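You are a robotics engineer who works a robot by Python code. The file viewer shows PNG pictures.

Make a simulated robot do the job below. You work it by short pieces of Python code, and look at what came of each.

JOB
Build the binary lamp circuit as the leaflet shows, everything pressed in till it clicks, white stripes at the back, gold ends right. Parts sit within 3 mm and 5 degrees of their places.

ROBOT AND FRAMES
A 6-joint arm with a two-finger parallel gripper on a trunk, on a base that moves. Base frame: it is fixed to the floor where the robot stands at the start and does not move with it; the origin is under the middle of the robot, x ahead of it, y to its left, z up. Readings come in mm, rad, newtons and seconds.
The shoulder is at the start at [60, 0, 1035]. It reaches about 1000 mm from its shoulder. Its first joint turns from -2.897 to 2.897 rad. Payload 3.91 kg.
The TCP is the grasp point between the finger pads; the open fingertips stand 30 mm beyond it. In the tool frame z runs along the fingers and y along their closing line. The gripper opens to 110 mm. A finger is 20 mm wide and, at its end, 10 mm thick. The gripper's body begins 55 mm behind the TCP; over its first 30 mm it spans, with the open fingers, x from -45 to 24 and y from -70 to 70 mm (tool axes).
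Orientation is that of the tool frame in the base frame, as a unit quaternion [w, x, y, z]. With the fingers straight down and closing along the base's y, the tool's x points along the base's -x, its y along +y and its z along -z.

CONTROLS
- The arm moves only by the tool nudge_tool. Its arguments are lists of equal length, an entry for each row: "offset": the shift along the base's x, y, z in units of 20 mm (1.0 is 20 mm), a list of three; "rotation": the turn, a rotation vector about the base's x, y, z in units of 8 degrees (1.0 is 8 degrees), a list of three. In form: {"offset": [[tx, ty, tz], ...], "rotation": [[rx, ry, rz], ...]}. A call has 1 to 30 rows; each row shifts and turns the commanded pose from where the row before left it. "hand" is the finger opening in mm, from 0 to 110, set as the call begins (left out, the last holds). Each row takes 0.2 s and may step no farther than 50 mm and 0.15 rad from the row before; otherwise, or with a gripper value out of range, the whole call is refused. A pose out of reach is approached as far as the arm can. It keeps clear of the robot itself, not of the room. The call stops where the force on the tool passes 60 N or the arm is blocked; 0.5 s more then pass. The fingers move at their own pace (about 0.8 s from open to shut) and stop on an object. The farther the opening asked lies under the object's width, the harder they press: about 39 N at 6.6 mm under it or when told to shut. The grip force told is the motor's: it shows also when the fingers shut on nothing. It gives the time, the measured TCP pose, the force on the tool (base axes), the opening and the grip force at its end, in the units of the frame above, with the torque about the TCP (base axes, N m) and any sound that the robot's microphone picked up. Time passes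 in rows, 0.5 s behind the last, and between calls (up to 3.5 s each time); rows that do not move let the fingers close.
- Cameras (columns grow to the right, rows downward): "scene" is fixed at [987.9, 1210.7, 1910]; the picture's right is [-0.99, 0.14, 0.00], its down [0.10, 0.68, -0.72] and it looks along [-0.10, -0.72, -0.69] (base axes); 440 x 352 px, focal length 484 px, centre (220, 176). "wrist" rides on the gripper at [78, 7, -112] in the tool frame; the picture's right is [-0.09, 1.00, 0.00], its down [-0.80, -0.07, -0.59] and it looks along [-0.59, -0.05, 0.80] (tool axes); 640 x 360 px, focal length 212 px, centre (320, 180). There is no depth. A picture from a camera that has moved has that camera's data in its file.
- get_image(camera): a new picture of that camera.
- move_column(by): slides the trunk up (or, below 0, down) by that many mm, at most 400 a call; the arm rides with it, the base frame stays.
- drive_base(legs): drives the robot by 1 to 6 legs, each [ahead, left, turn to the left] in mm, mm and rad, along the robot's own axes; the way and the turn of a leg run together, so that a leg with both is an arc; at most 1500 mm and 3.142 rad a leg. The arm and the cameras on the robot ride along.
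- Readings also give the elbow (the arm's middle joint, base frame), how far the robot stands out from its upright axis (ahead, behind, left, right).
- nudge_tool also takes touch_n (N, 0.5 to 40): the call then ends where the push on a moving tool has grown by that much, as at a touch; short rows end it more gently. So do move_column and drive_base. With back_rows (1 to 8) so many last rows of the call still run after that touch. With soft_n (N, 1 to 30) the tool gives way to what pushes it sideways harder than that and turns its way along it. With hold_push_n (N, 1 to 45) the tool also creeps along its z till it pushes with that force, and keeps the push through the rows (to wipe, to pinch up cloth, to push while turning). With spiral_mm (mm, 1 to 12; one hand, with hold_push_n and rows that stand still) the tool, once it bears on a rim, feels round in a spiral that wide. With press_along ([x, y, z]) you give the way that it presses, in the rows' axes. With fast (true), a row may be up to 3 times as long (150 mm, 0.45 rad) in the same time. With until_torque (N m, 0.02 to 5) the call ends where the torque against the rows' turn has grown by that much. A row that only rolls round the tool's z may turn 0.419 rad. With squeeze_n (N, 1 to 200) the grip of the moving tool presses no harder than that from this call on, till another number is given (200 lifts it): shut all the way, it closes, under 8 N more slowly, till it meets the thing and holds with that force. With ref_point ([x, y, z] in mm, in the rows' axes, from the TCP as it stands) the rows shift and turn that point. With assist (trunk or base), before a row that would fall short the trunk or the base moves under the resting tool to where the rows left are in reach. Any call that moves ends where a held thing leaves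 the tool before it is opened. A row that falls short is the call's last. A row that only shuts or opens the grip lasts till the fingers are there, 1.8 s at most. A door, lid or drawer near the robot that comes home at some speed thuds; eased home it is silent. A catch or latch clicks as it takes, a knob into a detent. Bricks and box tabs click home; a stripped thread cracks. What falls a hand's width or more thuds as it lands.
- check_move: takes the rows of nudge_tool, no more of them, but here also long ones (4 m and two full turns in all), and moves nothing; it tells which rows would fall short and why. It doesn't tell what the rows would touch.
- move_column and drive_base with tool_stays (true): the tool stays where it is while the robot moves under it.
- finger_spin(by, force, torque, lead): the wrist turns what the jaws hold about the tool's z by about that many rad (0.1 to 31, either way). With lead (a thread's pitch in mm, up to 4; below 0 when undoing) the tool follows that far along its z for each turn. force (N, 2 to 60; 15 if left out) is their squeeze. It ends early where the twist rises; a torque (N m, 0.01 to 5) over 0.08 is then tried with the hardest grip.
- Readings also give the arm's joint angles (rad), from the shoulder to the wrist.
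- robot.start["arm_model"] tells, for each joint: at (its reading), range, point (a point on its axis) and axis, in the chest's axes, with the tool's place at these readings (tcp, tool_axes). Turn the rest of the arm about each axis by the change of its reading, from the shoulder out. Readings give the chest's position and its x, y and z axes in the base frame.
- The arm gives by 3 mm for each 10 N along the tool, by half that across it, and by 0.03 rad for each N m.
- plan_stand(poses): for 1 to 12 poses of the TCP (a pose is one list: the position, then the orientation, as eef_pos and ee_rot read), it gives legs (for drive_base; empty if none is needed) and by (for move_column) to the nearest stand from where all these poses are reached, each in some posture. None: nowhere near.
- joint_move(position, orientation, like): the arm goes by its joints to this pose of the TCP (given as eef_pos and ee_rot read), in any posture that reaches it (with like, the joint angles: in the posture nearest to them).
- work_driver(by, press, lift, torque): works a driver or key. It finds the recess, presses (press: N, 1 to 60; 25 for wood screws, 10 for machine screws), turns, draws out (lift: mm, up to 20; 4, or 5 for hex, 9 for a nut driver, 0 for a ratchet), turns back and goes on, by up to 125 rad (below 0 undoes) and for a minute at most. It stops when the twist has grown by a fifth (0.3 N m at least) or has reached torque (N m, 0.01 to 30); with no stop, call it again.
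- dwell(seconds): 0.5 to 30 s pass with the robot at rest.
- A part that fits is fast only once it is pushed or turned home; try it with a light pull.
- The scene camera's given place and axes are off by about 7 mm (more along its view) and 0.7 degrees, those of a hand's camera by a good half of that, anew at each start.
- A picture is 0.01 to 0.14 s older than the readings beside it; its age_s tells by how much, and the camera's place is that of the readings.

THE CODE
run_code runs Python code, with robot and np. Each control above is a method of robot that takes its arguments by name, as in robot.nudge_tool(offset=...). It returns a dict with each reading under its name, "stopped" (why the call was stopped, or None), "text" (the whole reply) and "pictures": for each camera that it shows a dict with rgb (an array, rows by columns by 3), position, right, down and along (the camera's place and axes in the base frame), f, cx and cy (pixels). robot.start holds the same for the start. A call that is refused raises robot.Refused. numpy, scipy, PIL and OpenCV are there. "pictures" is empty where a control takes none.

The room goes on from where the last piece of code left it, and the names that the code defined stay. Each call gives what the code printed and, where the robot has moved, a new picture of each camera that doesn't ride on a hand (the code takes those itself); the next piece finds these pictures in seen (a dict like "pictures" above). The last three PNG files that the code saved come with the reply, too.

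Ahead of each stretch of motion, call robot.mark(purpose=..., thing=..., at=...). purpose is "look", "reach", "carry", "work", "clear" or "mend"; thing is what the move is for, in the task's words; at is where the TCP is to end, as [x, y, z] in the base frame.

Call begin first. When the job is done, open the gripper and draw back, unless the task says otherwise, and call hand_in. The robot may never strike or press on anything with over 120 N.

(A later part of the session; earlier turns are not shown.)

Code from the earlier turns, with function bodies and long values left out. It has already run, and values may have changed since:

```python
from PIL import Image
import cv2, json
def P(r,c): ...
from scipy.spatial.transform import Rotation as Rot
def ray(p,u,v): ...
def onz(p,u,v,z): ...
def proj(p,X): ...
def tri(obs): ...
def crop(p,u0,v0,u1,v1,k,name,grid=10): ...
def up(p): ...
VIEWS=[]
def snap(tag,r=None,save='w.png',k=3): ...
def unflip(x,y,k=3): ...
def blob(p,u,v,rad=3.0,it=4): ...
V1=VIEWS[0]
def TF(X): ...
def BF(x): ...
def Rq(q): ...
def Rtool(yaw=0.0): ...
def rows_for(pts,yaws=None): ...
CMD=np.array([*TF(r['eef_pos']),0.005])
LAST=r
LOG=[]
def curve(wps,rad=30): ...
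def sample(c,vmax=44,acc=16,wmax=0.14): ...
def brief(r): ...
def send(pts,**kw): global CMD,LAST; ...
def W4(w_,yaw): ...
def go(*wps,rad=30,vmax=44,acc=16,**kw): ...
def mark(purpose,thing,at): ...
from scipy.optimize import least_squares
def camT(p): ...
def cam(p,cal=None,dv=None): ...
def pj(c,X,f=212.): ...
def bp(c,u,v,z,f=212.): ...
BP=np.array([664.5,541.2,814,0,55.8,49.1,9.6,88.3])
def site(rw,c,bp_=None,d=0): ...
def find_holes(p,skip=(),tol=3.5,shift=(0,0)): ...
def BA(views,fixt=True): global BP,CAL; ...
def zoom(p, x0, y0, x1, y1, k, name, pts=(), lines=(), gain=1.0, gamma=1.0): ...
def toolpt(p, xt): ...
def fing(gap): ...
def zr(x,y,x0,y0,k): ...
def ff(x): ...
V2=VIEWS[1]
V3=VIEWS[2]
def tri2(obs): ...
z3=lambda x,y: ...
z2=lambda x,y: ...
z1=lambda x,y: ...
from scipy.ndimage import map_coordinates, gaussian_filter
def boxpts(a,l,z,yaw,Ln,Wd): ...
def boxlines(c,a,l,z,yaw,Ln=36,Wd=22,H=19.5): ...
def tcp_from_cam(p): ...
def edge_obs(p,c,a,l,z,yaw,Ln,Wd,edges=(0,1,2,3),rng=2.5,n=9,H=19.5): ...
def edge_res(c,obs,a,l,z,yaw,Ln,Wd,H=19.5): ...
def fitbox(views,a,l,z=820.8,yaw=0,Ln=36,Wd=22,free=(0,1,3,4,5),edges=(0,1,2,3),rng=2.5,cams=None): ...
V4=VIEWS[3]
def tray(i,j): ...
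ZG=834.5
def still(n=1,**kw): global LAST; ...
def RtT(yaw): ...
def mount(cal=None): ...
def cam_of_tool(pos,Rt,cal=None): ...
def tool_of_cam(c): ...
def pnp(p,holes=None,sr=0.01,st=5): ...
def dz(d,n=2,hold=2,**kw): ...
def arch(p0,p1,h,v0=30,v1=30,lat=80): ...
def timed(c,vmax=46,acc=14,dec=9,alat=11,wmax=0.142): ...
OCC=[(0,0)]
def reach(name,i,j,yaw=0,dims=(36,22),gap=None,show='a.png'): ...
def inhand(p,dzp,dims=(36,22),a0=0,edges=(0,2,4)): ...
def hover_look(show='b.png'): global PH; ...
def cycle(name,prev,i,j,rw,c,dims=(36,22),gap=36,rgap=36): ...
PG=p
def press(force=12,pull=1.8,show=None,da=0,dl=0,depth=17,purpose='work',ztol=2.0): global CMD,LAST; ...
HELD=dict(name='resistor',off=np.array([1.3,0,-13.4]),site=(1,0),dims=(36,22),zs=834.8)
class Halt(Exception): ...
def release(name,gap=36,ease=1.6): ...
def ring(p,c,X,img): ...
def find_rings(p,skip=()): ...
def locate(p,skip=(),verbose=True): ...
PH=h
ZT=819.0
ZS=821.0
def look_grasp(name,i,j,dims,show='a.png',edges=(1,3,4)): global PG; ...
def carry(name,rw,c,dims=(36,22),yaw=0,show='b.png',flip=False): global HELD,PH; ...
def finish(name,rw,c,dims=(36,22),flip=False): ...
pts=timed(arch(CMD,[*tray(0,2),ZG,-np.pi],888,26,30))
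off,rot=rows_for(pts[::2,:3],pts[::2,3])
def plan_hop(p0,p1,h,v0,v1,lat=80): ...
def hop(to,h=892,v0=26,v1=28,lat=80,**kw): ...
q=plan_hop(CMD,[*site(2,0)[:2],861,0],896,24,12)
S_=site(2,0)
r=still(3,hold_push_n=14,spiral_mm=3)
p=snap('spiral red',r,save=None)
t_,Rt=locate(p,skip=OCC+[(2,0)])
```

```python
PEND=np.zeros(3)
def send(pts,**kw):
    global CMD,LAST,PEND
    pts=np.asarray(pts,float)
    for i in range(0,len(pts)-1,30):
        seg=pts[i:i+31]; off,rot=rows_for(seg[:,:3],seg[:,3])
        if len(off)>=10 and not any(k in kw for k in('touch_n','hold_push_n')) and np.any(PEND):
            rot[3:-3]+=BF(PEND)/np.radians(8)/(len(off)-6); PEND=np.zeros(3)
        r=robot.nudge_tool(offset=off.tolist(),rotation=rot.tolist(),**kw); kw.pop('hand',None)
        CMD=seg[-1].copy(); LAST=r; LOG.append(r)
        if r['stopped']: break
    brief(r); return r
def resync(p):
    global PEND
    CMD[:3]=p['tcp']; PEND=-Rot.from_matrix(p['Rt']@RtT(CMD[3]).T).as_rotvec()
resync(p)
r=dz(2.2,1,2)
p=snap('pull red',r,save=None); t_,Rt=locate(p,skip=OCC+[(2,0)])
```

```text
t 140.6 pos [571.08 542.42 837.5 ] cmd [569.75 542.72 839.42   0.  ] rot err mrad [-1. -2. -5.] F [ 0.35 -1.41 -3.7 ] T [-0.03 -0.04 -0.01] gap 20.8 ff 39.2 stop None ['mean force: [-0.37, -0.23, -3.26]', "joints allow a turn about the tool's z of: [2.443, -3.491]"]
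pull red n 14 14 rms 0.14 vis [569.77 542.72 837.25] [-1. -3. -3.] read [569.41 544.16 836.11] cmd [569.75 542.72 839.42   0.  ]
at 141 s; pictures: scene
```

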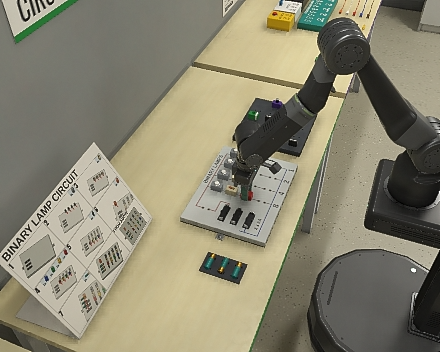

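```python
OCC.append((2,0))
def feel_in():
    name,dims,zs=HELD['name'],HELD['dims'],HELD['zs']; S_=site(*HELD['site'])
    r=still(3,hold_push_n=14,spiral_mm=3); heard=str(r.get('heard'))
    p=snap('spiral '+name,r,save=None); t_,Rt=locate(p,skip=OCC+[HELD['site']]); resync(p)
    ok='snap' in heard and 'pop' not in heard and abs(t_[2]-zs-0.3)<2
    if ok:
        r=dz(2.2,1,2); p=snap('pull '+name,r,save=None); t2,Rt=locate(p,skip=OCC+[HELD['site']])
        ok='heard' not in r and r['mean force'][2]<-0.8 and abs(t2[2]-t_[2])<0.4
    p['im']=zoom(p,260,140,410,260,6,None,lines=boxlines(cam(p),S_[0],S_[1],ZS,0,*dims,H=20.5),gamma=0.8)
    print(' FEEL',heard,ok)
    if ok: OCC.append(HELD['site'])
    return ok
def finish(name,rw,c,dims=(36,22),flip=False):
    p=PG; h=carry(name,rw,c,dims,show=None,flip=flip)
    if len(h['holes'])<3 or np.linalg.norm(h['tcp'][:2]-site(rw,c)[:2])>5.5:
        Image.fromarray(VIEWS[-1]['rgb'][::-1,::-1]).save('a.png'); print('HALT at hover'); return False
    ok=press(force=19,pull=1.8,depth=22,show=None)
    if not ok and VIEWS[-1]['tcp'][2]>HELD['zs']+8 and 'heard' not in LAST:
        CMD[2]=VIEWS[-1]['tcp'][2]; ok=feel_in()
    Image.fromarray(np.hstack([p['im'],h['im'],VIEWS[-1]['im']])).resize((1500,400),Image.LANCZOS).save('cyc_%d_%d.png'%(rw,c))
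    return ok
ok=cycle('yellow lamp','red lamp',0,4,2,1)
```

```text
t 141.5 pos [570.63 542.4  836.8 ] cmd [569.75 542.72 837.82   0.  ] rot err mrad [-1. -2. -5.] F [-0.24  0.21 -0.1 ] T [-0.05 -0.02 -0.01] gap 35.9 ff 0.1 stop None ['mean force: [-0.24, -0.2, 0.15]', "joints allow a turn about the tool's z of: [2.443, -3.491]"]
 rows 19
t 146.3 pos [503.34  44.89 835.7 ] cmd [502.7  44.  834.5   0. ] rot err mrad [-5. -5. -3.] F [-1.74 -0.19  0.2 ] T [-0.05  0.02  0.02] gap 35.9 ff 0.0 stop None ["joints allow a turn about the tool's z of: [3.491, -2.443]"]
at yellow lamp n 0 0 rms -1.00 vis [503.51  46.05 833.71] [-0. -1. -1.] read [503.51  46.05 833.71] cmd [502.7  44.  834.5   0. ]
 part [501.75  43.86] grid [502.7  44. ] rms 0.32 27 part-tcp [ -1.75  -2.2  -14.71]
t 147.0 pos [503.22  43.9  834.7 ] cmd [502.7  44.  834.5   0. ] rot err mrad [-5. -5. -3.] F [ 0.14 -2.46  0.1 ] T [-0.07 -0.02 -0.02] gap 20.7 ff 38.2 stop None ['mean force: [-0.31, -0.87, -0.01]', "joints allow a turn about the tool's z of: [3.491, -2.443]"]
grip yellow lamp n 0 0 rms -1.00 vis [502.74  46.   835.43] [-1. -3. -2.] read [502.74  46.   835.43] cmd [502.7  44.  834.5   0. ]
 held [ -1.37  -2.17 -16.43] seat z 837.831843556628
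 rows 17
t 151.4 pos [572.11 488.59 861.  ] cmd [570.53 486.13 860.83   0.  ] rot err mrad [-3. -3. -3.] F [0.17 0.1  0.  ] T [ 0.01  0.02 -0.03] gap 20.7 ff 38.6 stop None ["joints allow a turn about the tool's z of: [2.618, -3.316]"]
hov yellow lamp n 12 12 rms 0.13 vis [571.5  488.42 860.51] [ 0. -3. -2.] read [571.16 488.58 860.06] cmd [570.53 486.13 860.83   0.  ]
 site [568.46 485.73 799.62] inhand [array([-1.49,  0.07,  9.  ]), array([0.01, 0.44, 9.  ]), array([-1.48,  0.38,  9.  ])]
 corr [-1.89 -2.7 ]
t 153.7 pos [568.  484.5 855. ] cmd [568.64 483.43 820.63   0.  ] rot err mrad [-4. -1. -3.] F [ 0.32 -0.16  0.6 ] T [-0.   -0.01  0.03] gap 20.7 ff 39.0 stop None ['mean force: [-0.01, 0.54, -0.26]', "joints allow a turn about the tool's z of: [2.618, -3.316]", 'a touch in row 6; it went on from row 13']
seat yellow lamp n 12 12 rms 0.13 vis [568.63 484.63 854.2 ] [ 0. -1. -2.] read [568.94 484.98 853.91] cmd [568.64 483.43 820.63   0.  ]
 SEAT yellow lamp heard None z-zs 16.37 pull -0.26 tool-site [ 0.17 -1.1 ] CHECK
t 157.9 pos [571.77 485.97 838.  ] cmd [568.64 483.43 854.2    0.  ] rot err mrad [ 6. -0. -3.] F [-1.55 -1.12  2.9 ] T [ 0.   -0.04 -0.02] gap 20.7 ff 39.0 stop stopped in row 3: it sank and bears again, or is held from two sides; the commanded pose is now the measured one ['mean force: [2.24, 0.3, 3.88]', "joints allow a turn about the tool's z of: [2.618, -3.316]", 'the tool went since the first touch: [0.3, -0.3, -0.8]', 'heard: snap', 'stopped in row 3: it sank and bears again, or is held from two sides; the commanded pose is now the measured one']
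spiral yellow lamp n 12 12 rms 0.11 vis [570.13 485.65 836.96] [ 9. -1. -3.] read [570.15 485.77 836.49] cmd [568.64 483.43 854.2    0.  ]
t 158.6 pos [571.77 485.97 838.  ] cmd [570.13 485.65 839.16   0.  ] rot err mrad [ 5. -3. -1.] F [-3.25  1.25 -4.7 ] T [ 0.02 -0.13 -0.07] gap 20.7 ff 39.0 stop None ['mean force: [-2.28, 2.37, -4.94]', "joints allow a turn about the tool's z of: [2.618, -3.316]"]
pull yellow lamp n 12 12 rms 0.12 vis [570.13 485.62 836.98] [ 9. -1. -2.] read [570.16 485.74 836.47] cmd [570.13 485.65 839.16   0.  ]
 FEEL snap True
at 159 s; pictures: scene, cyc_2_1.png
```

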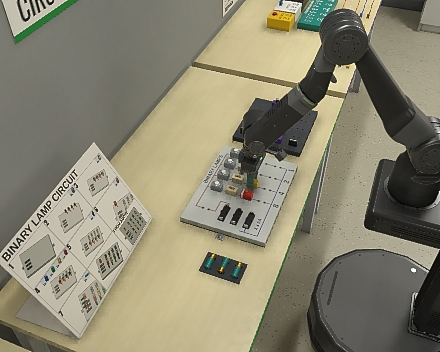

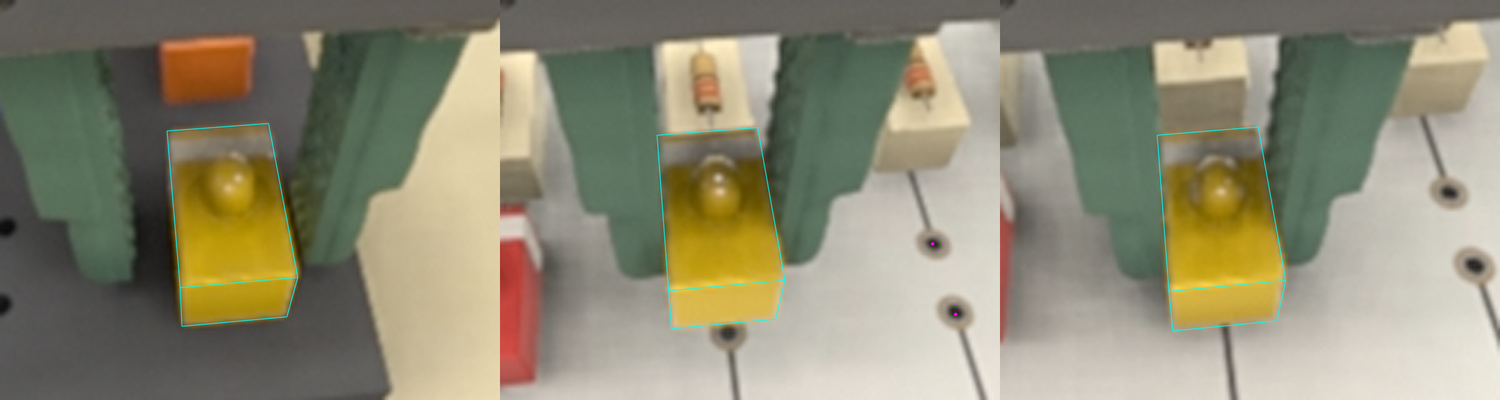

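```python
def finish(name,rw,c,dims=(36,22),flip=False):
    p=PG; h=carry(name,rw,c,dims,show=None,flip=flip); S_=site(rw,c)
    if len(h['holes'])<3 or np.linalg.norm(h['tcp'][:2]-S_[:2])>5.5:
        Image.fromarray(VIEWS[-1]['rgb'][::-1,::-1]).save('a.png'); print('HALT at hover'); return False
    return seat(p,h)
def seat(p,h):
    name=HELD['name']; rw,c=HELD['site']; S_=site(rw,c)
    err=S_[:2]-[HELD['off'][0],0]-h['tcp'][:2]; print(' err',err)
    mark('work',name,(S_[0],S_[1],HELD['zs']))
    if np.linalg.norm(err)>0.8:
        tg=CMD.copy(); tg[:2]+=0.7*err; tg[2]-=h['tcp'][2]-(HELD['zs']+18)
        send([CMD.copy(),CMD+(tg-CMD)*[0.8,0.8,0.5,0],tg])
        q=snap('low '+name,LAST,save=None); t_,_=locate(q,skip=OCC+[(rw,c)]); print(' err now',S_[:2]-[HELD['off'][0],0]-t_[:2])
    ok=feel_in(); print(' tool-site',VIEWS[-1]['tcp']-S_,'off',HELD['off'])
    Image.fromarray(np.hstack([p['im'],h['im'],VIEWS[-1]['im']])).resize((1500,400),Image.LANCZOS).save('cyc_%d_%d.png'%(rw,c))
    return ok
release('yellow lamp')
p=reach('green lamp',3,2,yaw=-np.pi)
```

```text
t 159.5 pos [571.87 485.8  838.7 ] cmd [570.13 485.65 837.56   0.  ] rot err mrad [ 6. -0. -5.] F [-1.15 -0.2   0.2 ] T [-0.01  0.03  0.  ] gap 35.8 ff 0.1 stop None ['mean force: [-0.72, 0.0, -0.24]', "joints allow a turn about the tool's z of: [2.618, -3.316]"]
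 rows 28
t 166.1 pos [683.43 143.75 834.7 ] cmd [682.85 144.   834.5   -3.14] rot err mrad [-12.  13.  -1.] F [0.17 0.1  0.2 ] T [-0.01 -0.    0.03] gap 35.8 ff 0.0 stop None ["joints allow a turn about the tool's z of: [0.0, -5.76]"]
at green lamp n 5 0 rms 0.12 vis [683.62 143.77 834.53] [-15.  12.   2.] read [683.12 143.79 834.89] cmd [682.85 144.   834.5   -3.14]
 part [682.79 142.39] grid [682.85 144.  ] rms 0.27 27 part-tcp [ -0.83  -1.38 -15.53]
at 166 s; pictures: scene, a.png
```

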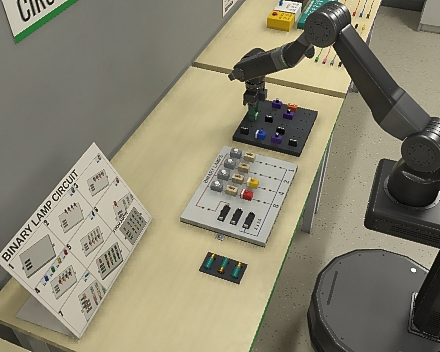

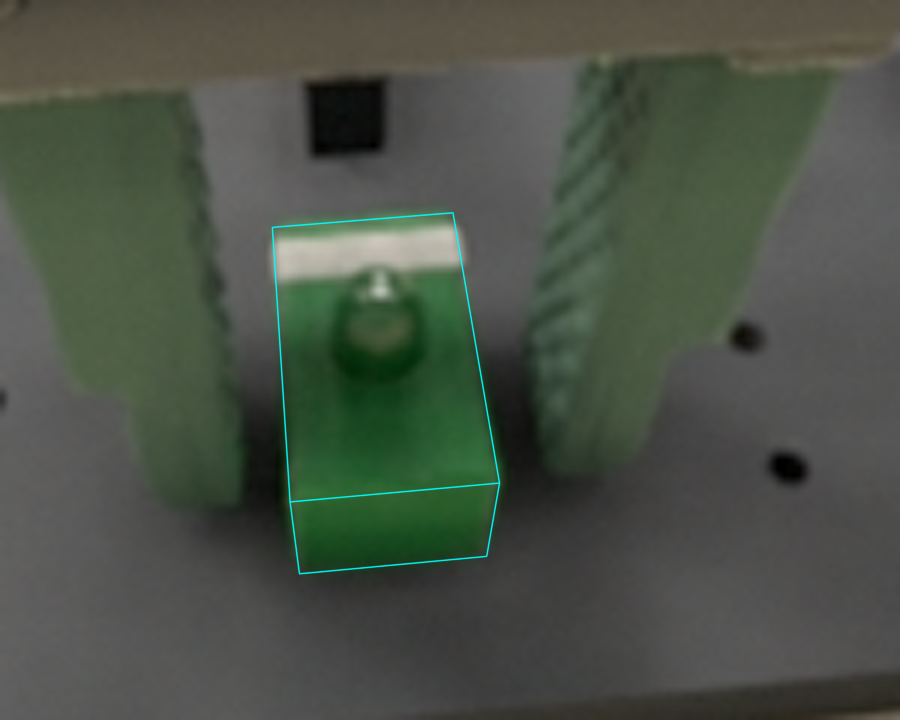

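```python
TILT=np.array([-0.013,0.011,0.0])   # commanded orientation = exp(TILT) * RtT(yaw)
def send(pts,fix=None,**kw):
    global CMD,LAST,TILT
    pts=np.asarray(pts,float)
    for i in range(0,len(pts)-1,30):
        seg=pts[i:i+31]; off,_=rows_for(seg[:,:3],seg[:,3]); n=len(off)
        Et=RtT(seg[0,3]).T@TILT   # the lean, in tool axes
        if fix is not None: k=np.clip(1-np.arange(n+1)/fix,0,1)
        elif n>=10 and not any(k_ in kw for k_ in('touch_n','hold_push_n')): k=np.clip(1-(np.arange(n+1)-3)/(n-6),0,1)
        else: k=np.ones(n+1)
        Rs=[RtT(y)@Rot.from_rotvec(Et*kk).as_matrix() for y,kk in zip(seg[:,3],k)]
        rot=BF(np.array([Rot.from_matrix(Rs[j+1]@Rs[j].T).as_rotvec() for j in range(n)]))/np.radians(8)
        r=robot.nudge_tool(offset=off.tolist(),rotation=np.round(rot,6).tolist(),**kw); kw.pop('hand',None)
        CMD=seg[-1].copy(); TILT=RtT(CMD[3])@Et*k[-1]; LAST=r; LOG.append(r)
        if r['stopped']: break
    brief(r); return r
def resync(p):
    global TILT
    CMD[:3]=p['tcp']; TILT=Rot.from_matrix(p['Rt']@RtT(CMD[3]).T).as_rotvec()
def close_on(shift=None):
    e=PG['part'][:3]-PG['tcp']
    tg=CMD.copy()
    if abs(e[1])>1.2: tg[1]+=0.7*e[1]
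    if np.any(TILT) or abs(e[1])>1.2:
        r=send([CMD.copy(),tg,tg,tg],fix=1,hand=0)
        if r['finger_force']<30: r=still(1)
        return r
    return still(1,hand=0)
def carry(name,rw,c,dims=(36,22),yaw=0,show='b.png',flip=False):
    global HELD,PH
    r=close_on()
    p=snap('grip '+name,r,save=None); t_,Rt=locate(p,skip=OCC)
    off=PG['part'][:3]-(t_+PG['tcp'])/2; off[2]=PG['part'][2]-(t_[2]+PG['tcp'][2])/2
    if flip: off[0]=-off[0]
    HELD=dict(name=name,off=off,site=(rw,c),dims=dims,zs=ZS+0.2-off[2]); print(' held',off,'seat z',HELD['zs'])
    if r['finger_gap']<dims[1]-4 or r['finger_gap']>dims[1]+1.5: raise Halt('bad grip')
    S_=site(rw,c); mark('carry',name,(S_[0],S_[1],HELD['zs']))
    r=hop((S_[0]-off[0]+0.3,S_[1]+0.2,HELD['zs']+23,yaw),h=896,v0=24,v1=12)
    if 'heard' in r or r['stopped']: raise Halt('carry')
    p=hover_look(show)
    e4,rms,n=inhand(p,off[2],dims,off[0],(4,))
    if n>=5 and abs(e4-off[0])<1.6: off[0]=0.7*e4+0.3*off[0]+0.15
    else: print(' edge not trusted')
    return p
ok=finish('green lamp',2,2,flip=True)
```

```text
t 166.8 pos [683.4  143.39 835.1 ] cmd [682.85 143.03 834.5   -3.14] rot err mrad [ 2. -1. -1.] F [-0.42  0.33  0.2 ] T [ 0.02  0.   -0.01] gap 20.6 ff 38.9 stop None ['mean force: [-0.3, 0.03, 0.55]', "joints allow a turn about the tool's z of: [0.0, -5.76]"]
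grip green lamp n 5 0 rms 0.09 vis [683.47 144.17 834.08] [3. 0. 3.] read [683.32 143.76 833.54] cmd [682.85 143.03 834.5   -3.14]
 held [  0.75  -1.58 -15.3 ] seat z 836.5024604707245
 rows 27
t 173.2 pos [569.05 428.84 859.9 ] cmd [567.89 429.06 859.5    0.  ] rot err mrad [-4. -1. -3.] F [-0.73  0.27 -0.1 ] T [-0.01  0.03  0.01] gap 20.6 ff 38.8 stop None ["joints allow a turn about the tool's z of: [2.618, -3.142]"]
hov green lamp n 12 10 rms 0.09 vis [569.63 429.18 859.59] [-3. -1. -1.] read [569.48 428.78 859.35] cmd [567.89 429.06 859.5    0.  ]
 site [568.34 428.86 799.62] inhand [array([0.19, 0.11, 9.  ]), array([1.77, 0.4 , 9.  ]), array([0.7 , 0.52, 7.  ])]
 err [-2.15 -0.33]
t 173.9 pos [568.69 428.86 855.3 ] cmd [566.38 428.83 854.41   0.  ] rot err mrad [-4. -1. -3.] F [-0.48 -0.16 -0.3 ] T [0.02 0.   0.01] gap 20.6 ff 38.6 stop None ["joints allow a turn about the tool's z of: [2.618, -3.142]"]
low green lamp n 12 10 rms 0.09 vis [568.42 428.99 854.45] [-4. -2. -1.] read [568.34 428.73 854.83] cmd [566.38 428.83 854.41   0.  ]
 err now [-0.95 -0.14]
t 176.8 pos [566.63 429.64 837.6 ] cmd [566.38 428.83 854.41   0.  ] rot err mrad [-12.  -1.  -1.] F [-4.14 -1.22  2.8 ] T [ 0.   -0.13 -0.01] gap 20.5 ff 39.0 stop stopped in row 3: it sank and bears again, or is held from two sides; the commanded pose is now the measured one ['mean force: [-0.95, 0.37, 3.15]', "joints allow a turn about the tool's z of: [2.618, -3.142]", 'the tool went since the first touch: [0.0, 0.4, -0.8]', 'heard: snap', 'stopped in row 3: it sank and bears again, or is held from two sides; the commanded pose is now the measured one']
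spiral green lamp n 12 10 rms 0.13 vis [567.74 429.22 836.8 ] [-10.   1.  -1.] read [567.6  429.22 836.49] cmd [566.38 428.83 854.41   0.  ]
t 177.4 pos [566.63 429.64 837.6 ] cmd [567.74 429.22 839.     0.  ] rot err mrad [-12.  -1.  -1.] F [-2.21 -0.57 -4.  ] T [-0.01 -0.06  0.01] gap 20.5 ff 39.3 stop None ['mean force: [-3.13, 0.46, -2.38]', "joints allow a turn about the tool's z of: [2.618, -3.142]"]
pull green lamp n 12 10 rms 0.13 vis [567.76 429.22 836.76] [-10.   1.  -1.] read [567.58 429.19 836.48] cmd [567.74 429.22 839.     0.  ]
 FEEL snap True
 tool-site [-0.58  0.36 37.14] off [  0.87  -1.58 -15.3 ]
at 177 s; pictures: scene, cyc_2_2.png
```

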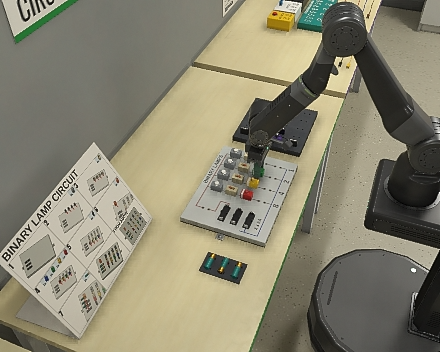

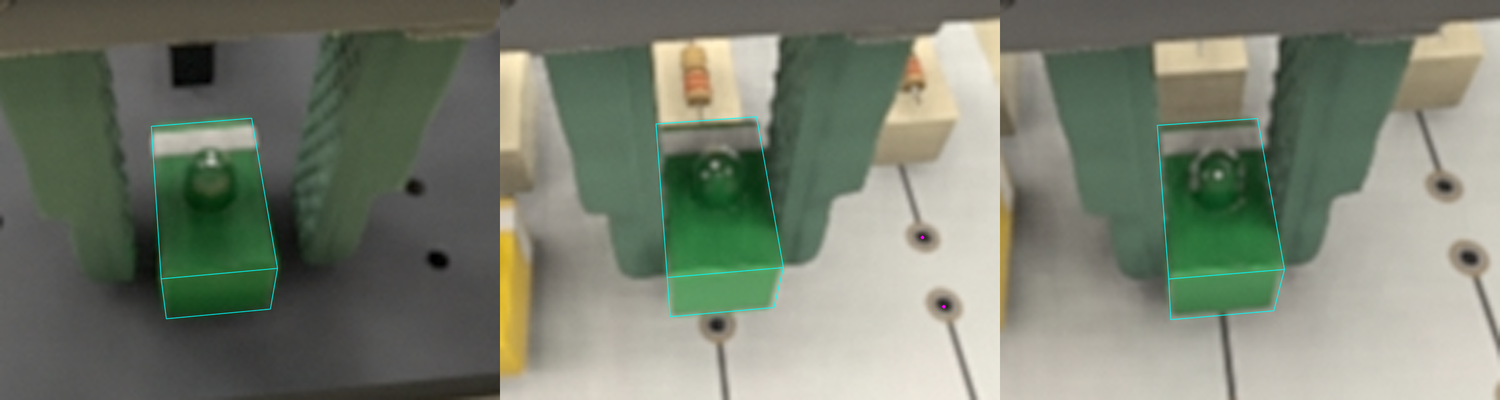

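```python
ok=cycle('blue lamp','green lamp',2,0,2,3)
print(BP)
for v in (V2,V3,V4):
    print(v['tag'],fitbox([v],*tray(0,0),819.5,0,30,11,free=(0,1,4,5)))
zoom(V4,240,180,300,270,12,'a.png',lines=boxlines(cam(V4),*tray(0,0),819,0,30,11),gamma=0.6)
zoom(V3,290,215,335,275,16,'b.png',lines=boxlines(cam(V3),*tray(0,0),819,0,30,11),gamma=0.6)
```

```text
t 178.3 pos [569.82 428.7  836.2 ] cmd [567.74 429.22 837.4    0.  ] rot err mrad [-13.   1.  -1.] F [ 0.56  0.44 -0.2 ] T [ 0.   -0.01  0.01] gap 35.8 ff 0.1 stop None ['mean force: [-0.29, 0.27, 0.06]', "joints allow a turn about the tool's z of: [2.618, -3.142]"]
 rows 13
t 181.3 pos [622.79 244.19 833.7 ] cmd [622.8 244.  834.5   0. ] rot err mrad [ 1. -2. -5.] F [-0.02 -0.36  0.3 ] T [-0.02  0.03  0.03] gap 35.8 ff 0.0 stop None ["joints allow a turn about the tool's z of: [3.142, -2.793]"]
at blue lamp n 2 2 rms -1.00 vis [623.24 244.54 833.63] [ 1. -0. -0.] read [623.24 244.54 833.63] cmd [622.8 244.  834.5   0. ]
 part [623.54 243.3 ] grid [622.8 244. ] rms 0.50 26 part-tcp [  0.3   -1.24 -14.63]
t 182.5 pos [622.89 241.6  834.4 ] cmd [622.8  243.13 834.5    0.  ] rot err mrad [ 0.  0. -5.] F [0.38 0.34 0.3 ] T [0.03 0.01 0.  ] gap 20.6 ff 39.9 stop None ['mean force: [-0.21, 0.07, 0.4]', "joints allow a turn about the tool's z of: [3.142, -2.793]"]
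grip blue lamp n 1 1 rms -1.00 vis [623.73 242.39 833.07] [ 3.  0. -2.] read [623.73 242.39 833.07] cmd [622.8  243.13 834.5    0.  ]
 held [  0.05  -0.16 -14.35] seat z 835.5487495573066
 rows 11
t 185.1 pos [568.56 370.22 858.5 ] cmd [568.47 372.19 858.55   0.  ] rot err mrad [ 0.  0. -5.] F [0.48 0.16 0.7 ] T [-0.04  0.02  0.  ] gap 20.6 ff 38.7 stop None ["joints allow a turn about the tool's z of: [2.793, -3.142]"]
hov blue lamp n 10 8 rms 0.11 vis [568.09 370.84 857.9 ] [ 1. -0. -1.] read [568.03 371.39 857.39] cmd [568.47 372.19 858.55   0.  ]
 site [568.22 371.99 799.62] inhand [array([-1.18,  0.07,  9.  ]), array([0.55, 0.34, 9.  ]), array([-0.59,  0.2 ,  9.  ])]
 err [0.38 1.14]
t 186.0 pos [569.85 370.38 852.9 ] cmd [568.73 372.99 854.19   0.  ] rot err mrad [ 0.  0. -5.] F [-0.01 -0.58 -0.2 ] T [ 0.01 -0.   -0.03] gap 20.6 ff 39.4 stop None ["joints allow a turn about the tool's z of: [2.793, -3.142]"]
low blue lamp n 10 8 rms 0.10 vis [569.02 370.69 854.08] [ 1. -1. -0.] read [569.03 371.08 854.85] cmd [568.73 372.99 854.19   0.  ]
 err now [-0.56  1.29]
t 189.4 pos [568.86 371.31 836.7 ] cmd [568.73 372.99 854.19   0.  ] rot err mrad [ 1.  2. -3.] F [-3.56  0.38  1.9 ] T [-0.05 -0.07 -0.01] gap 20.6 ff 39.3 stop stopped in row 3: it sank and bears again, or is held from two sides; the commanded pose is now the measured one ['mean force: [0.78, 2.01, 3.53]', "joints allow a turn about the tool's z of: [2.793, -3.142]", 'the tool went since the first touch: [0.2, 0.3, -0.8]', 'heard: snap', 'stopped in row 3: it sank and bears again, or is held from two sides; the commanded pose is now the measured one']
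spiral blue lamp n 10 8 rms 0.07 vis [568.84 372.   836.12] [3. 3. 0.] read [568.25 372.34 836.3 ] cmd [568.73 372.99 854.19   0.  ]
t 190.0 pos [568.86 371.31 836.7 ] cmd [568.84 372.   838.32   0.  ] rot err mrad [ 1.  2. -3.] F [-2.68 -0.15 -5.  ] T [-0.01  0.04  0.  ] gap 20.6 ff 38.6 stop None ['mean force: [-1.88, 0.91, -2.76]', "joints allow a turn about the tool's z of: [2.793, -3.142]"]
pull blue lamp n 10 8 rms 0.08 vis [568.83 372.01 836.15] [2. 3. 0.] read [568.26 372.34 836.31] cmd [568.84 372.   838.32   0.  ]
 FEEL snap True
 tool-site [ 0.61  0.03 36.53] off [ -0.25  -0.16 -14.35]
[668.54 542.39 799.62  -0.    56.87  49.98   9.68  90.09]
mid (array([ 502.11, 2318.48,  819.5 ,    0.  ,   26.54, 4157.71]), np.float64(0.0355220264260056), 19)
overtray (array([502.34, 244.95, 819.5 ,   0.  ,  26.41,   6.64]), np.float64(0.10816722411980366), 31)
preG1 (array([502.4 , 243.69, 819.5 ,   0.  ,  26.62,  10.33]), np.float64(0.2739120597289902), 35)
at 190 s; pictures: scene, cyc_2_3.png, a.png, b.png
```

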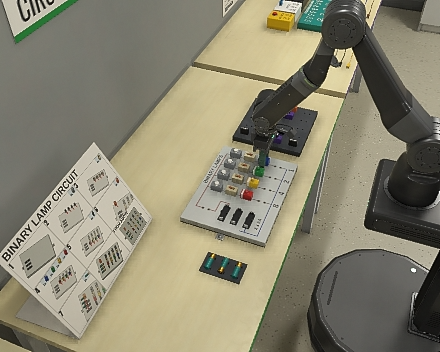

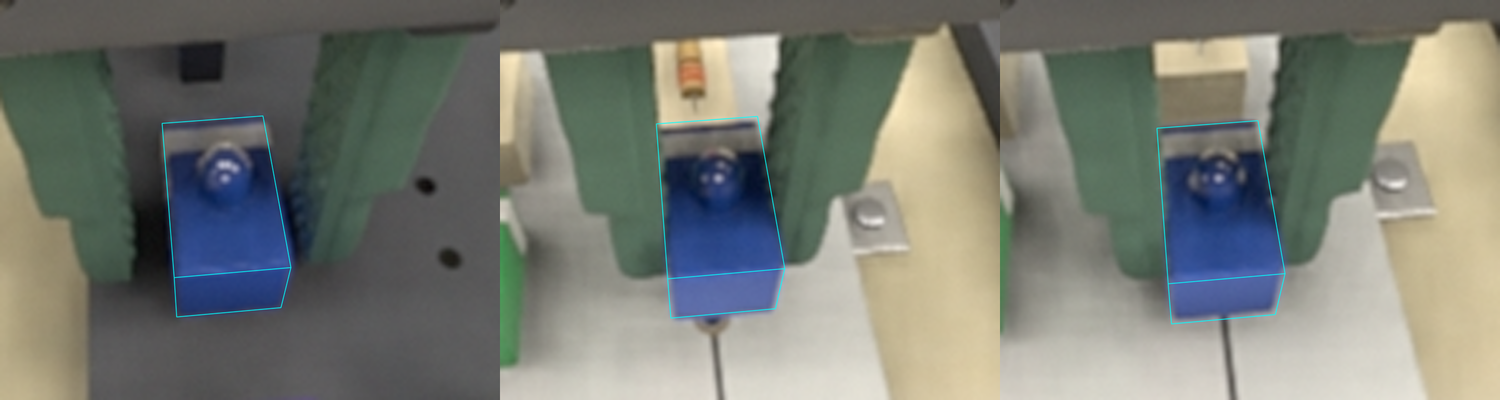

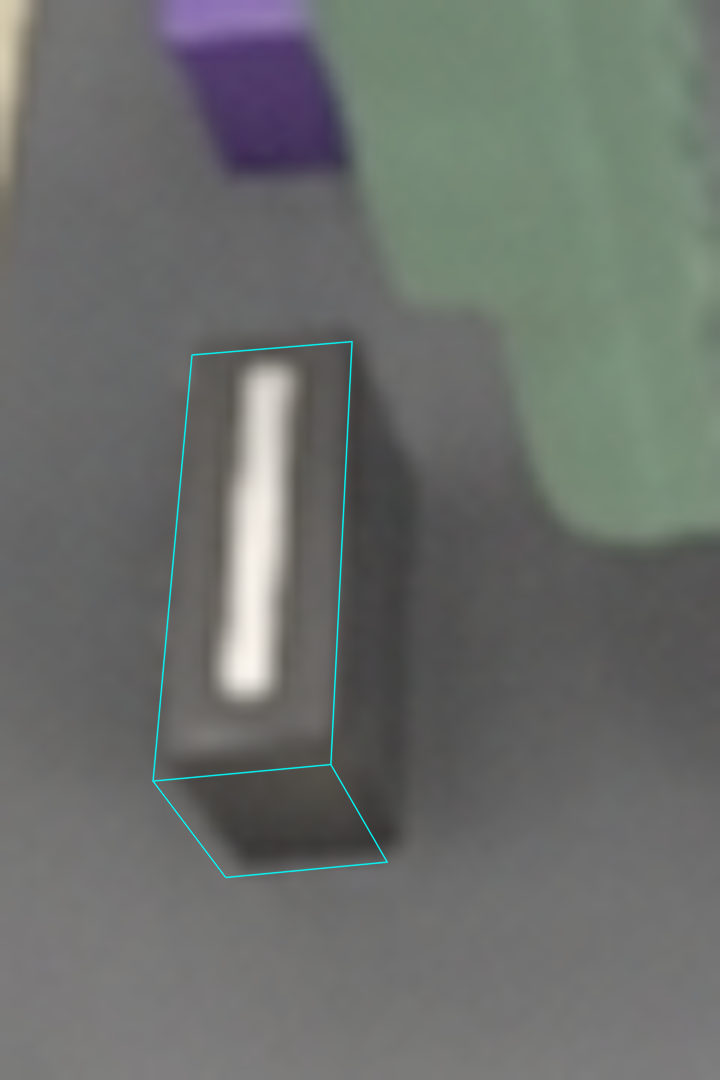

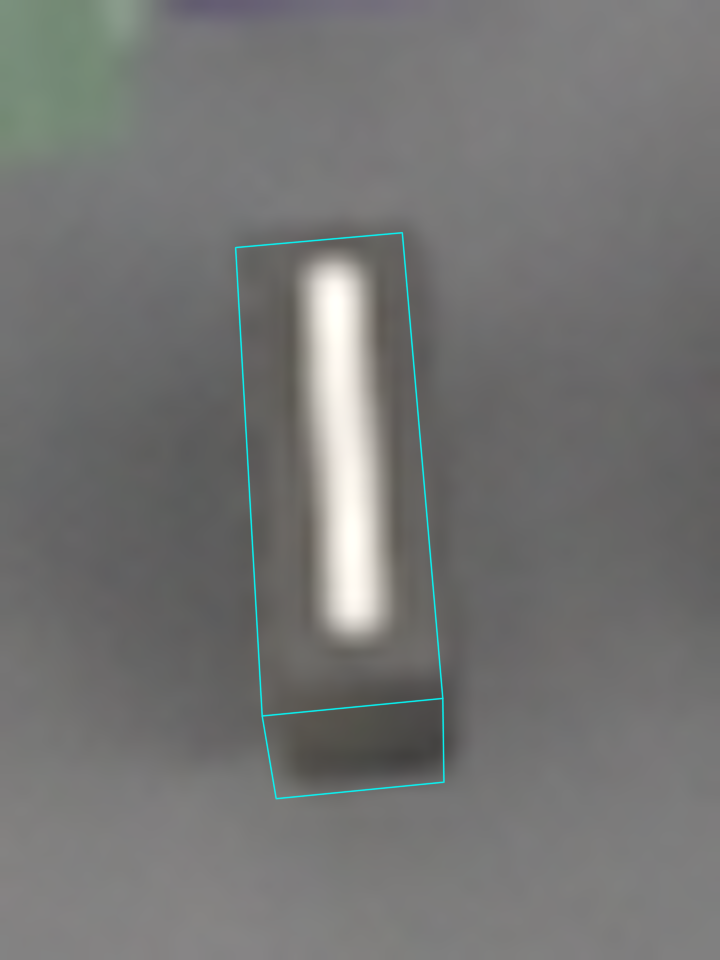

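```python
def ortho(p,a0,a1,l0,l1,res,z,c=None):
    c=c or cam(p); aa=np.arange(a1,a0,-res);ll=np.arange(l1,l0,-res); AA,LL=np.meshgrid(aa,ll,indexing='ij')
    Q=pj(c,np.stack([AA,LL,np.full_like(AA,z)],-1))-0.5
    return cv2.remap(p['rgb'],Q[...,0].astype(np.float32),Q[...,1].astype(np.float32),cv2.INTER_CUBIC)
def gridded(im,a1,l1,res,step=20):
    im=im.copy()
    for a in np.arange(np.floor(a1/step)*step,a1-im.shape[0]*res,-step):
        y=int((a1-a)/res); cv2.line(im,(0,y),(14,y),(255,0,0),1); cv2.putText(im,'%d'%a,(16,y+4),0,0.45,(255,0,0),1)
    for l in np.arange(np.floor(l1/step)*step,l1-im.shape[1]*res,-step):
        x=int((l1-l)/res); cv2.line(im,(x,0),(x,14),(255,0,0),1); cv2.putText(im,'%d'%l,(x-14,28),0,0.45,(255,0,0),1)
    return im
Image.fromarray(gridded(ortho(V2,440,740,320,840,0.3,BP[2]),740,840,0.3)).save('a.png')
```

```text
at 190 s; pictures: a.png
```

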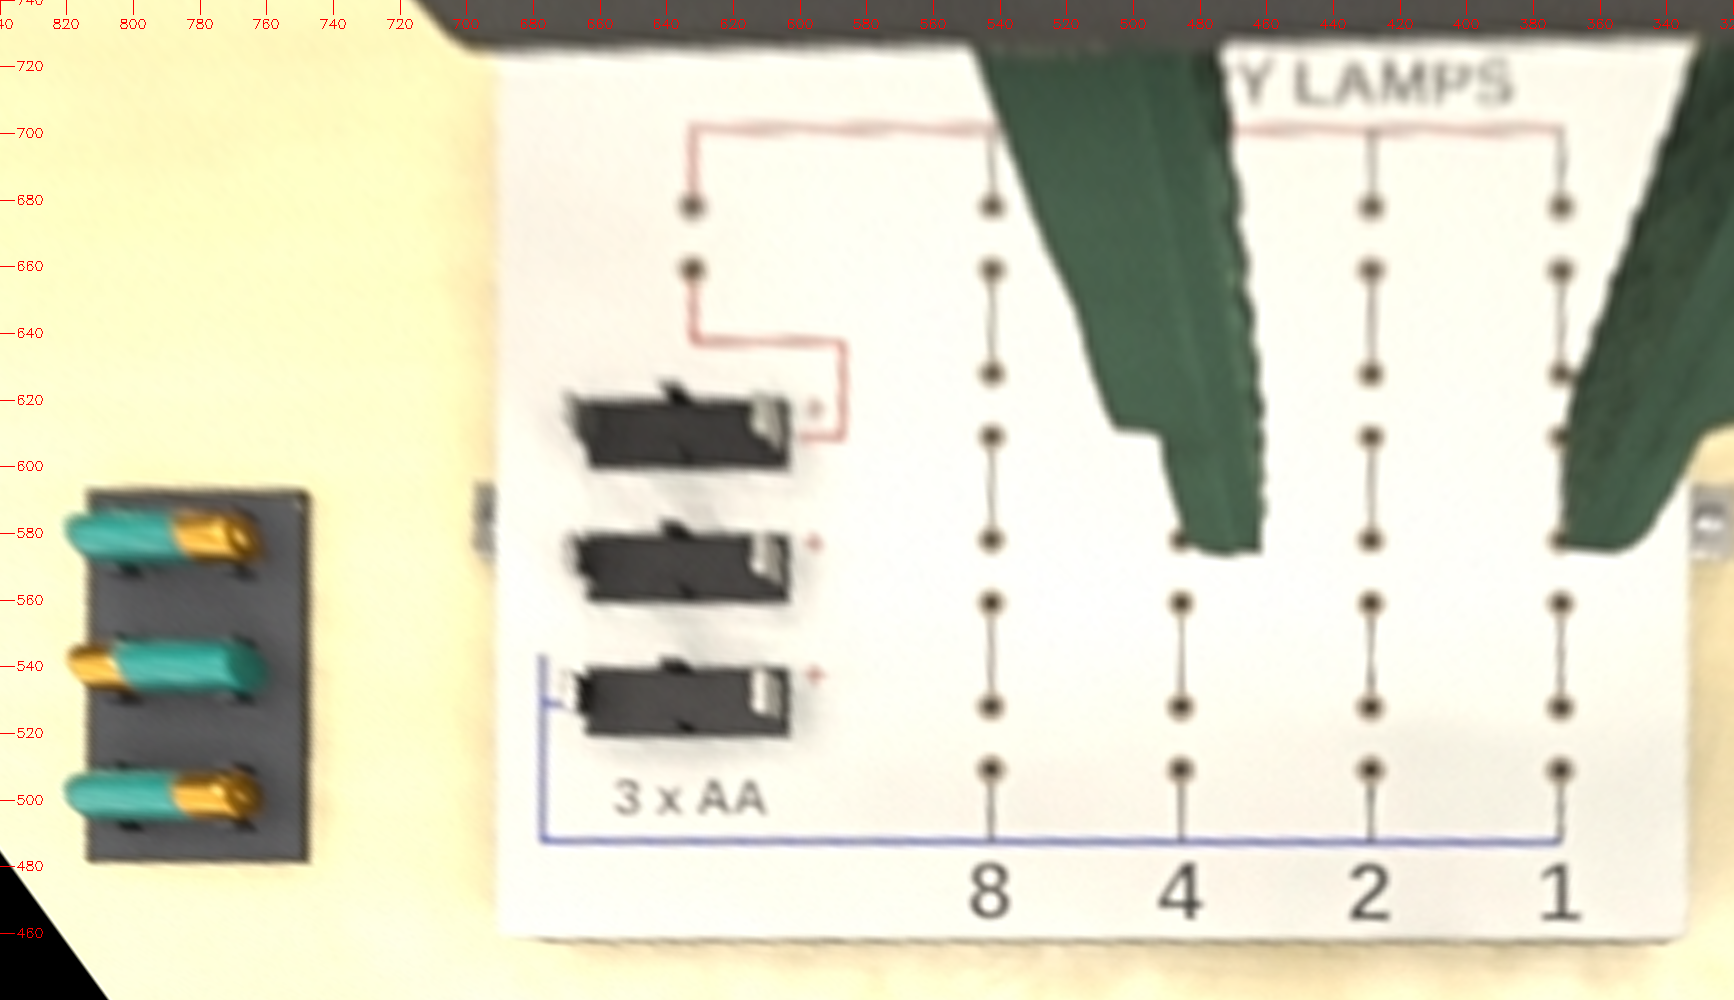

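```python
pnp(V2,holes=V2['holes'],sr=0.02,st=10)
LMS={'d8':(477,542.5,14),'d4':(477,485.5,14),'d2':(477,428.6,14),'d1':(477,371.7,14),'t3':(501,650,8),'tAA':(501,620,9),'bc':(490,675,8),
'p1':(577,595,5),'p2':(537.5,595,5),'p0':(613,591,7),'rc1':(635,589,7),'rc2':(640,630,7),'rc3':(698,630,7),'bt':(538,677,7)}
RES=0.4
def patch(p,a,l,h,c=None,blur=0):
    im=ortho(p,a-h,a+h,l-h,l+h,RES,BP[2],c).astype(np.float32); g=im[...,1]
    return gaussian_filter(g,blur/RES) if blur else g
TEMPL={k:patch(V2,*v) for k,v in LMS.items()}
def find_marks(p,S=3.2):
    c=cam(p); out=[]
    for k,(a,l,h) in LMS.items():
        X=np.array([a,l,BP[2]])
        if (X-c[0])@c[1][:,2]<30: continue
        Q=pj(c,boxpts(a,l,BP[2],0,2*h,2*h))
        if Q.min()<0 or Q[:,0].max()>640 or Q[:,1].max()>360: continue
        g=patch(p,a,l,h+S,c,blur=0.8 if np.linalg.norm(X-c[0])<260 else 0.3)
        m=cv2.matchTemplate(g,TEMPL[k],cv2.TM_CCOEFF_NORMED); i,j=np.unravel_index(m.argmax(),m.shape)
        if m[i,j]<0.82 or i in(0,m.shape[0]-1) or j in(0,m.shape[1]-1): continue
        di=0.5*(m[i-1,j]-m[i+1,j])/(m[i-1,j]-2*m[i,j]+m[i+1,j]);dj=0.5*(m[i,j-1]-m[i,j+1])/(m[i,j-1]-2*m[i,j]+m[i,j+1])
        out.append((k,X,pj(c,X+[S-(i+di)*RES,S-(j+dj)*RES,0])))
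    return out
def pnp2(p,sr=0.002,st=1.0):
    X=np.array([site(h[0],h[1],d=h[2]) for h,_,_ in p['holes']]+[m[1] for m in p['marks']]); uv=np.array([[a_,b_] for _,a_,b_ in p['holes']]+[m[2] for m in p['marks']])
    f=lambda dv: np.r_[((pj(cam(p,None,dv),X)-uv)/0.25).ravel(),dv[:3]/sr,dv[3:]/st]
    sol=least_squares(f,np.zeros(6),loss='soft_l1',x_scale='jac'); p['dv']=sol.x
    return np.sqrt(np.mean(sol.fun[:-6]**2))*0.25
def locate(p,skip=(),verbose=True):
    p['dv']=np.zeros(6); rms=-1
    p['holes']=find_holes(p,skip=skip,tol=6); p['marks']=find_marks(p)
    if len(p['holes'])+len(p['marks'])>=3: pnp2(p)
    hb=find_holes(p,skip=skip,tol=1.5); hr=find_rings(p,skip); have={h for h,_,_ in hr}
    p['holes']=hr+[q for q in hb if q[0] not in have and (q[0][1]<0 or np.linalg.norm(site(*q[0][:2])-cam(p)[0])>200)]
    p['marks']=find_marks(p); p['n']=len(p['holes'])+len(p['marks'])
    if p['n']>=2: rms=pnp2(p)
    else: p['dv']=np.zeros(6)
    t_,Rt=tool_of_cam(cam(p)); p['tcp']=t_;p['Rt']=Rt;p.setdefault('cmd',CMD.copy())
    if verbose: print(p['tag'],'n',len(p['holes']),[m[0] for m in p['marks']],'rms %.2f'%rms,'vis',t_,(Rot.from_matrix(Rt@RtT(p['cmd'][3]).T).as_rotvec()*1000).round(0),'read',tcp_from_cam(p)[0],'cmd',p['cmd'])
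    return t_,Rt
for v in [V1,V3,V4]+[q for q in VIEWS if q['tag'] in('hov red lamp','hov yellow lamp','hovG1')]:
    locate(v); print('   ',[(m[0],np.round(bp(cam(v),*m[2],BP[2])-m[1],1)[:2]) for m in v['marks']])
def wire(p,a,l,z):
    c=cam(p); im=ortho(p,a-19,a+19,l-6,l+6,0.2,z).astype(float).min(2); 
    thr=(np.percentile(im,30)+np.percentile(im,93))/2; m=(im>thr).astype(np.uint8)
    n,lab,st,ce=cv2.connectedComponentsWithStats(m); k=lab[95,20:40][lab[95,20:40]>0]
    if len(k)==0: return None
    k=np.bincount(k).argmax(); x,y,w_,h_,_=st[k]
    return np.array([a+19-ce[k][1]*0.2,l+6-ce[k][0]*0.2,h_*0.2,w_*0.2])
for v in (V2,V3,V4): print(wire(v,*tray(0,0),ZT+2.2))
JD=(28.6,10)
release('blue lamp',gap=30)
p=reach('black link',0,0,dims=JD); print(wire(p,*tray(0,0),ZT+2.2))
```

```text
afterdrive n 32 ['d8', 'd4', 'd2', 'd1', 't3', 'tAA', 'bc', 'p1', 'p2', 'p0', 'rc1', 'rc2', 'rc3', 'bt'] rms 0.05 vis [ 499.07  612.32 1136.29] [-0.  1.  5.] read [ 499.15  611.81 1135.97] cmd [619.6  372.57 856.9    0.  ]
    [('d8', array([-0.,  0.])), ('d4', array([-0.1,  0.1])), ('d2', array([-0.1,  0.1])), ('d1', array([-0.1,  0.2])), ('t3', array([ 0.1, -0. ])), ('tAA', array([-0.1, -0.1])), ('bc', array([-0. , -0.2])), ('p1', array([-0.1, -0. ])), ('p2', array([ 0. , -0.2])), ('p0', array([-0.1,  0. ])), ('rc1', array([0.1, 0.1])), ('rc2', array([-0.4,  0.2])), ('rc3', array([-0.1, -0. ])), ('bt', array([ 0.1, -0.1]))]
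overtray n 30 ['d4', 'd2', 'd1', 'p1', 'p0', 'rc1', 'rc2', 'rc3'] rms 0.14 vis [502.67 231.97 923.12] [-0.  4. -1.] read [502.25 233.17 923.71] cmd [501 235 925   0]
    [('d4', array([-0. ,  0.1])), ('d2', array([-0. ,  0.1])), ('d1', array([-0. ,  0.1])), ('p1', array([ 0.2, -0.1])), ('p0', array([-0.3, -0.1])), ('rc1', array([ 0., -0.])), ('rc2', array([-0.1, -0.1])), ('rc3', array([ 0.1, -0.3]))]
preG1 n 21 ['d1'] rms 0.20 vis [502.75 194.14 868.54] [ 3. -3. -1.] read [502.76 194.09 868.08] cmd [502.8 194.7 868.    0. ]
    [('d1', array([0. , 0.3]))]
hovG1 n 18 ['p0', 'rc1', 'rc2', 'rc3'] rms 0.21 vis [669.61 541.89 856.8 ] [-2.  1. -1.] read [668.91 541.34 857.79] cmd [669.1  542.69 857.     0.  ]
    [('p0', array([-0.1, -0. ])), ('rc1', array([ 0.3, -0. ])), ('rc2', array([0.1, 0.1])), ('rc3', array([ 0.1, -0.1]))]
hov red lamp n 15 ['t3', 'tAA', 'p1', 'p2', 'p0', 'rc2', 'bt'] rms 0.29 vis [569.55 541.89 860.66] [ 1.  3. -1.] read [569.92 542.65 860.98] cmd [570.28 543.   860.17   0.  ]
    [('t3', array([0.1, 0. ])), ('tAA', array([-0.,  0.])), ('p1', array([ 0.3, -0.2])), ('p2', array([-0.1, -0. ])), ('p0', array([-0.3, -0. ])), ('rc2', array([-0. ,  0.1])), ('bt', array([0.3, 0.1]))]
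hov yellow lamp n 12 ['p1', 'p2', 'p0', 'rc1', 'rc2'] rms 0.13 vis [571.48 488.48 860.51] [-0. -3. -2.] read [571.16 488.58 860.06] cmd [570.53 486.13 860.83   0.  ]
    [('p1', array([ 0.1, -0.1])), ('p2', array([ 0., -0.])), ('p0', array([-0.1,  0. ])), ('rc1', array([ 0.1, -0. ])), ('rc2', array([0. , 0.1]))]
[503.46 242.78  23.4    4.6 ]
[503.46 243.26  23.6    3.6 ]
[502.98 243.53  23.     3.4 ]
t 190.9 pos [569.96 372.4  837.7 ] cmd [568.84 372.   836.72   0.  ] rot err mrad [ 1.  4. -3.] F [ 0.5  -0.06  0.3 ] T [-0.01  0.    0.01] gap 30.1 ff 0.2 stop None ['mean force: [0.1, 0.28, -0.27]', "joints allow a turn about the tool's z of: [2.793, -3.142]"]
 rows 12
t 193.7 pos [502.47 242.48 835.5 ] cmd [502.7 244.  834.5   0. ] rot err mrad [ 1.  4. -3.] F [ 0.86 -0.89  0.2 ] T [ 0.01 -0.   -0.01] gap 30.1 ff 0.1 stop None ["joints allow a turn about the tool's z of: [3.142, -2.793]"]
at black link n 4 ['d1'] rms 0.08 vis [502.74 242.26 834.95] [2. 2. 0.] read [502.05 242.79 835.05] cmd [502.7 244.  834.5   0. ]
 part [502.61 244.88] grid [502.7 244. ] rms 0.08 12 part-tcp [ -0.13   2.63 -15.95]
[502.88 242.89  23.6    3.2 ]
at 194 s; pictures: scene, a.png
```

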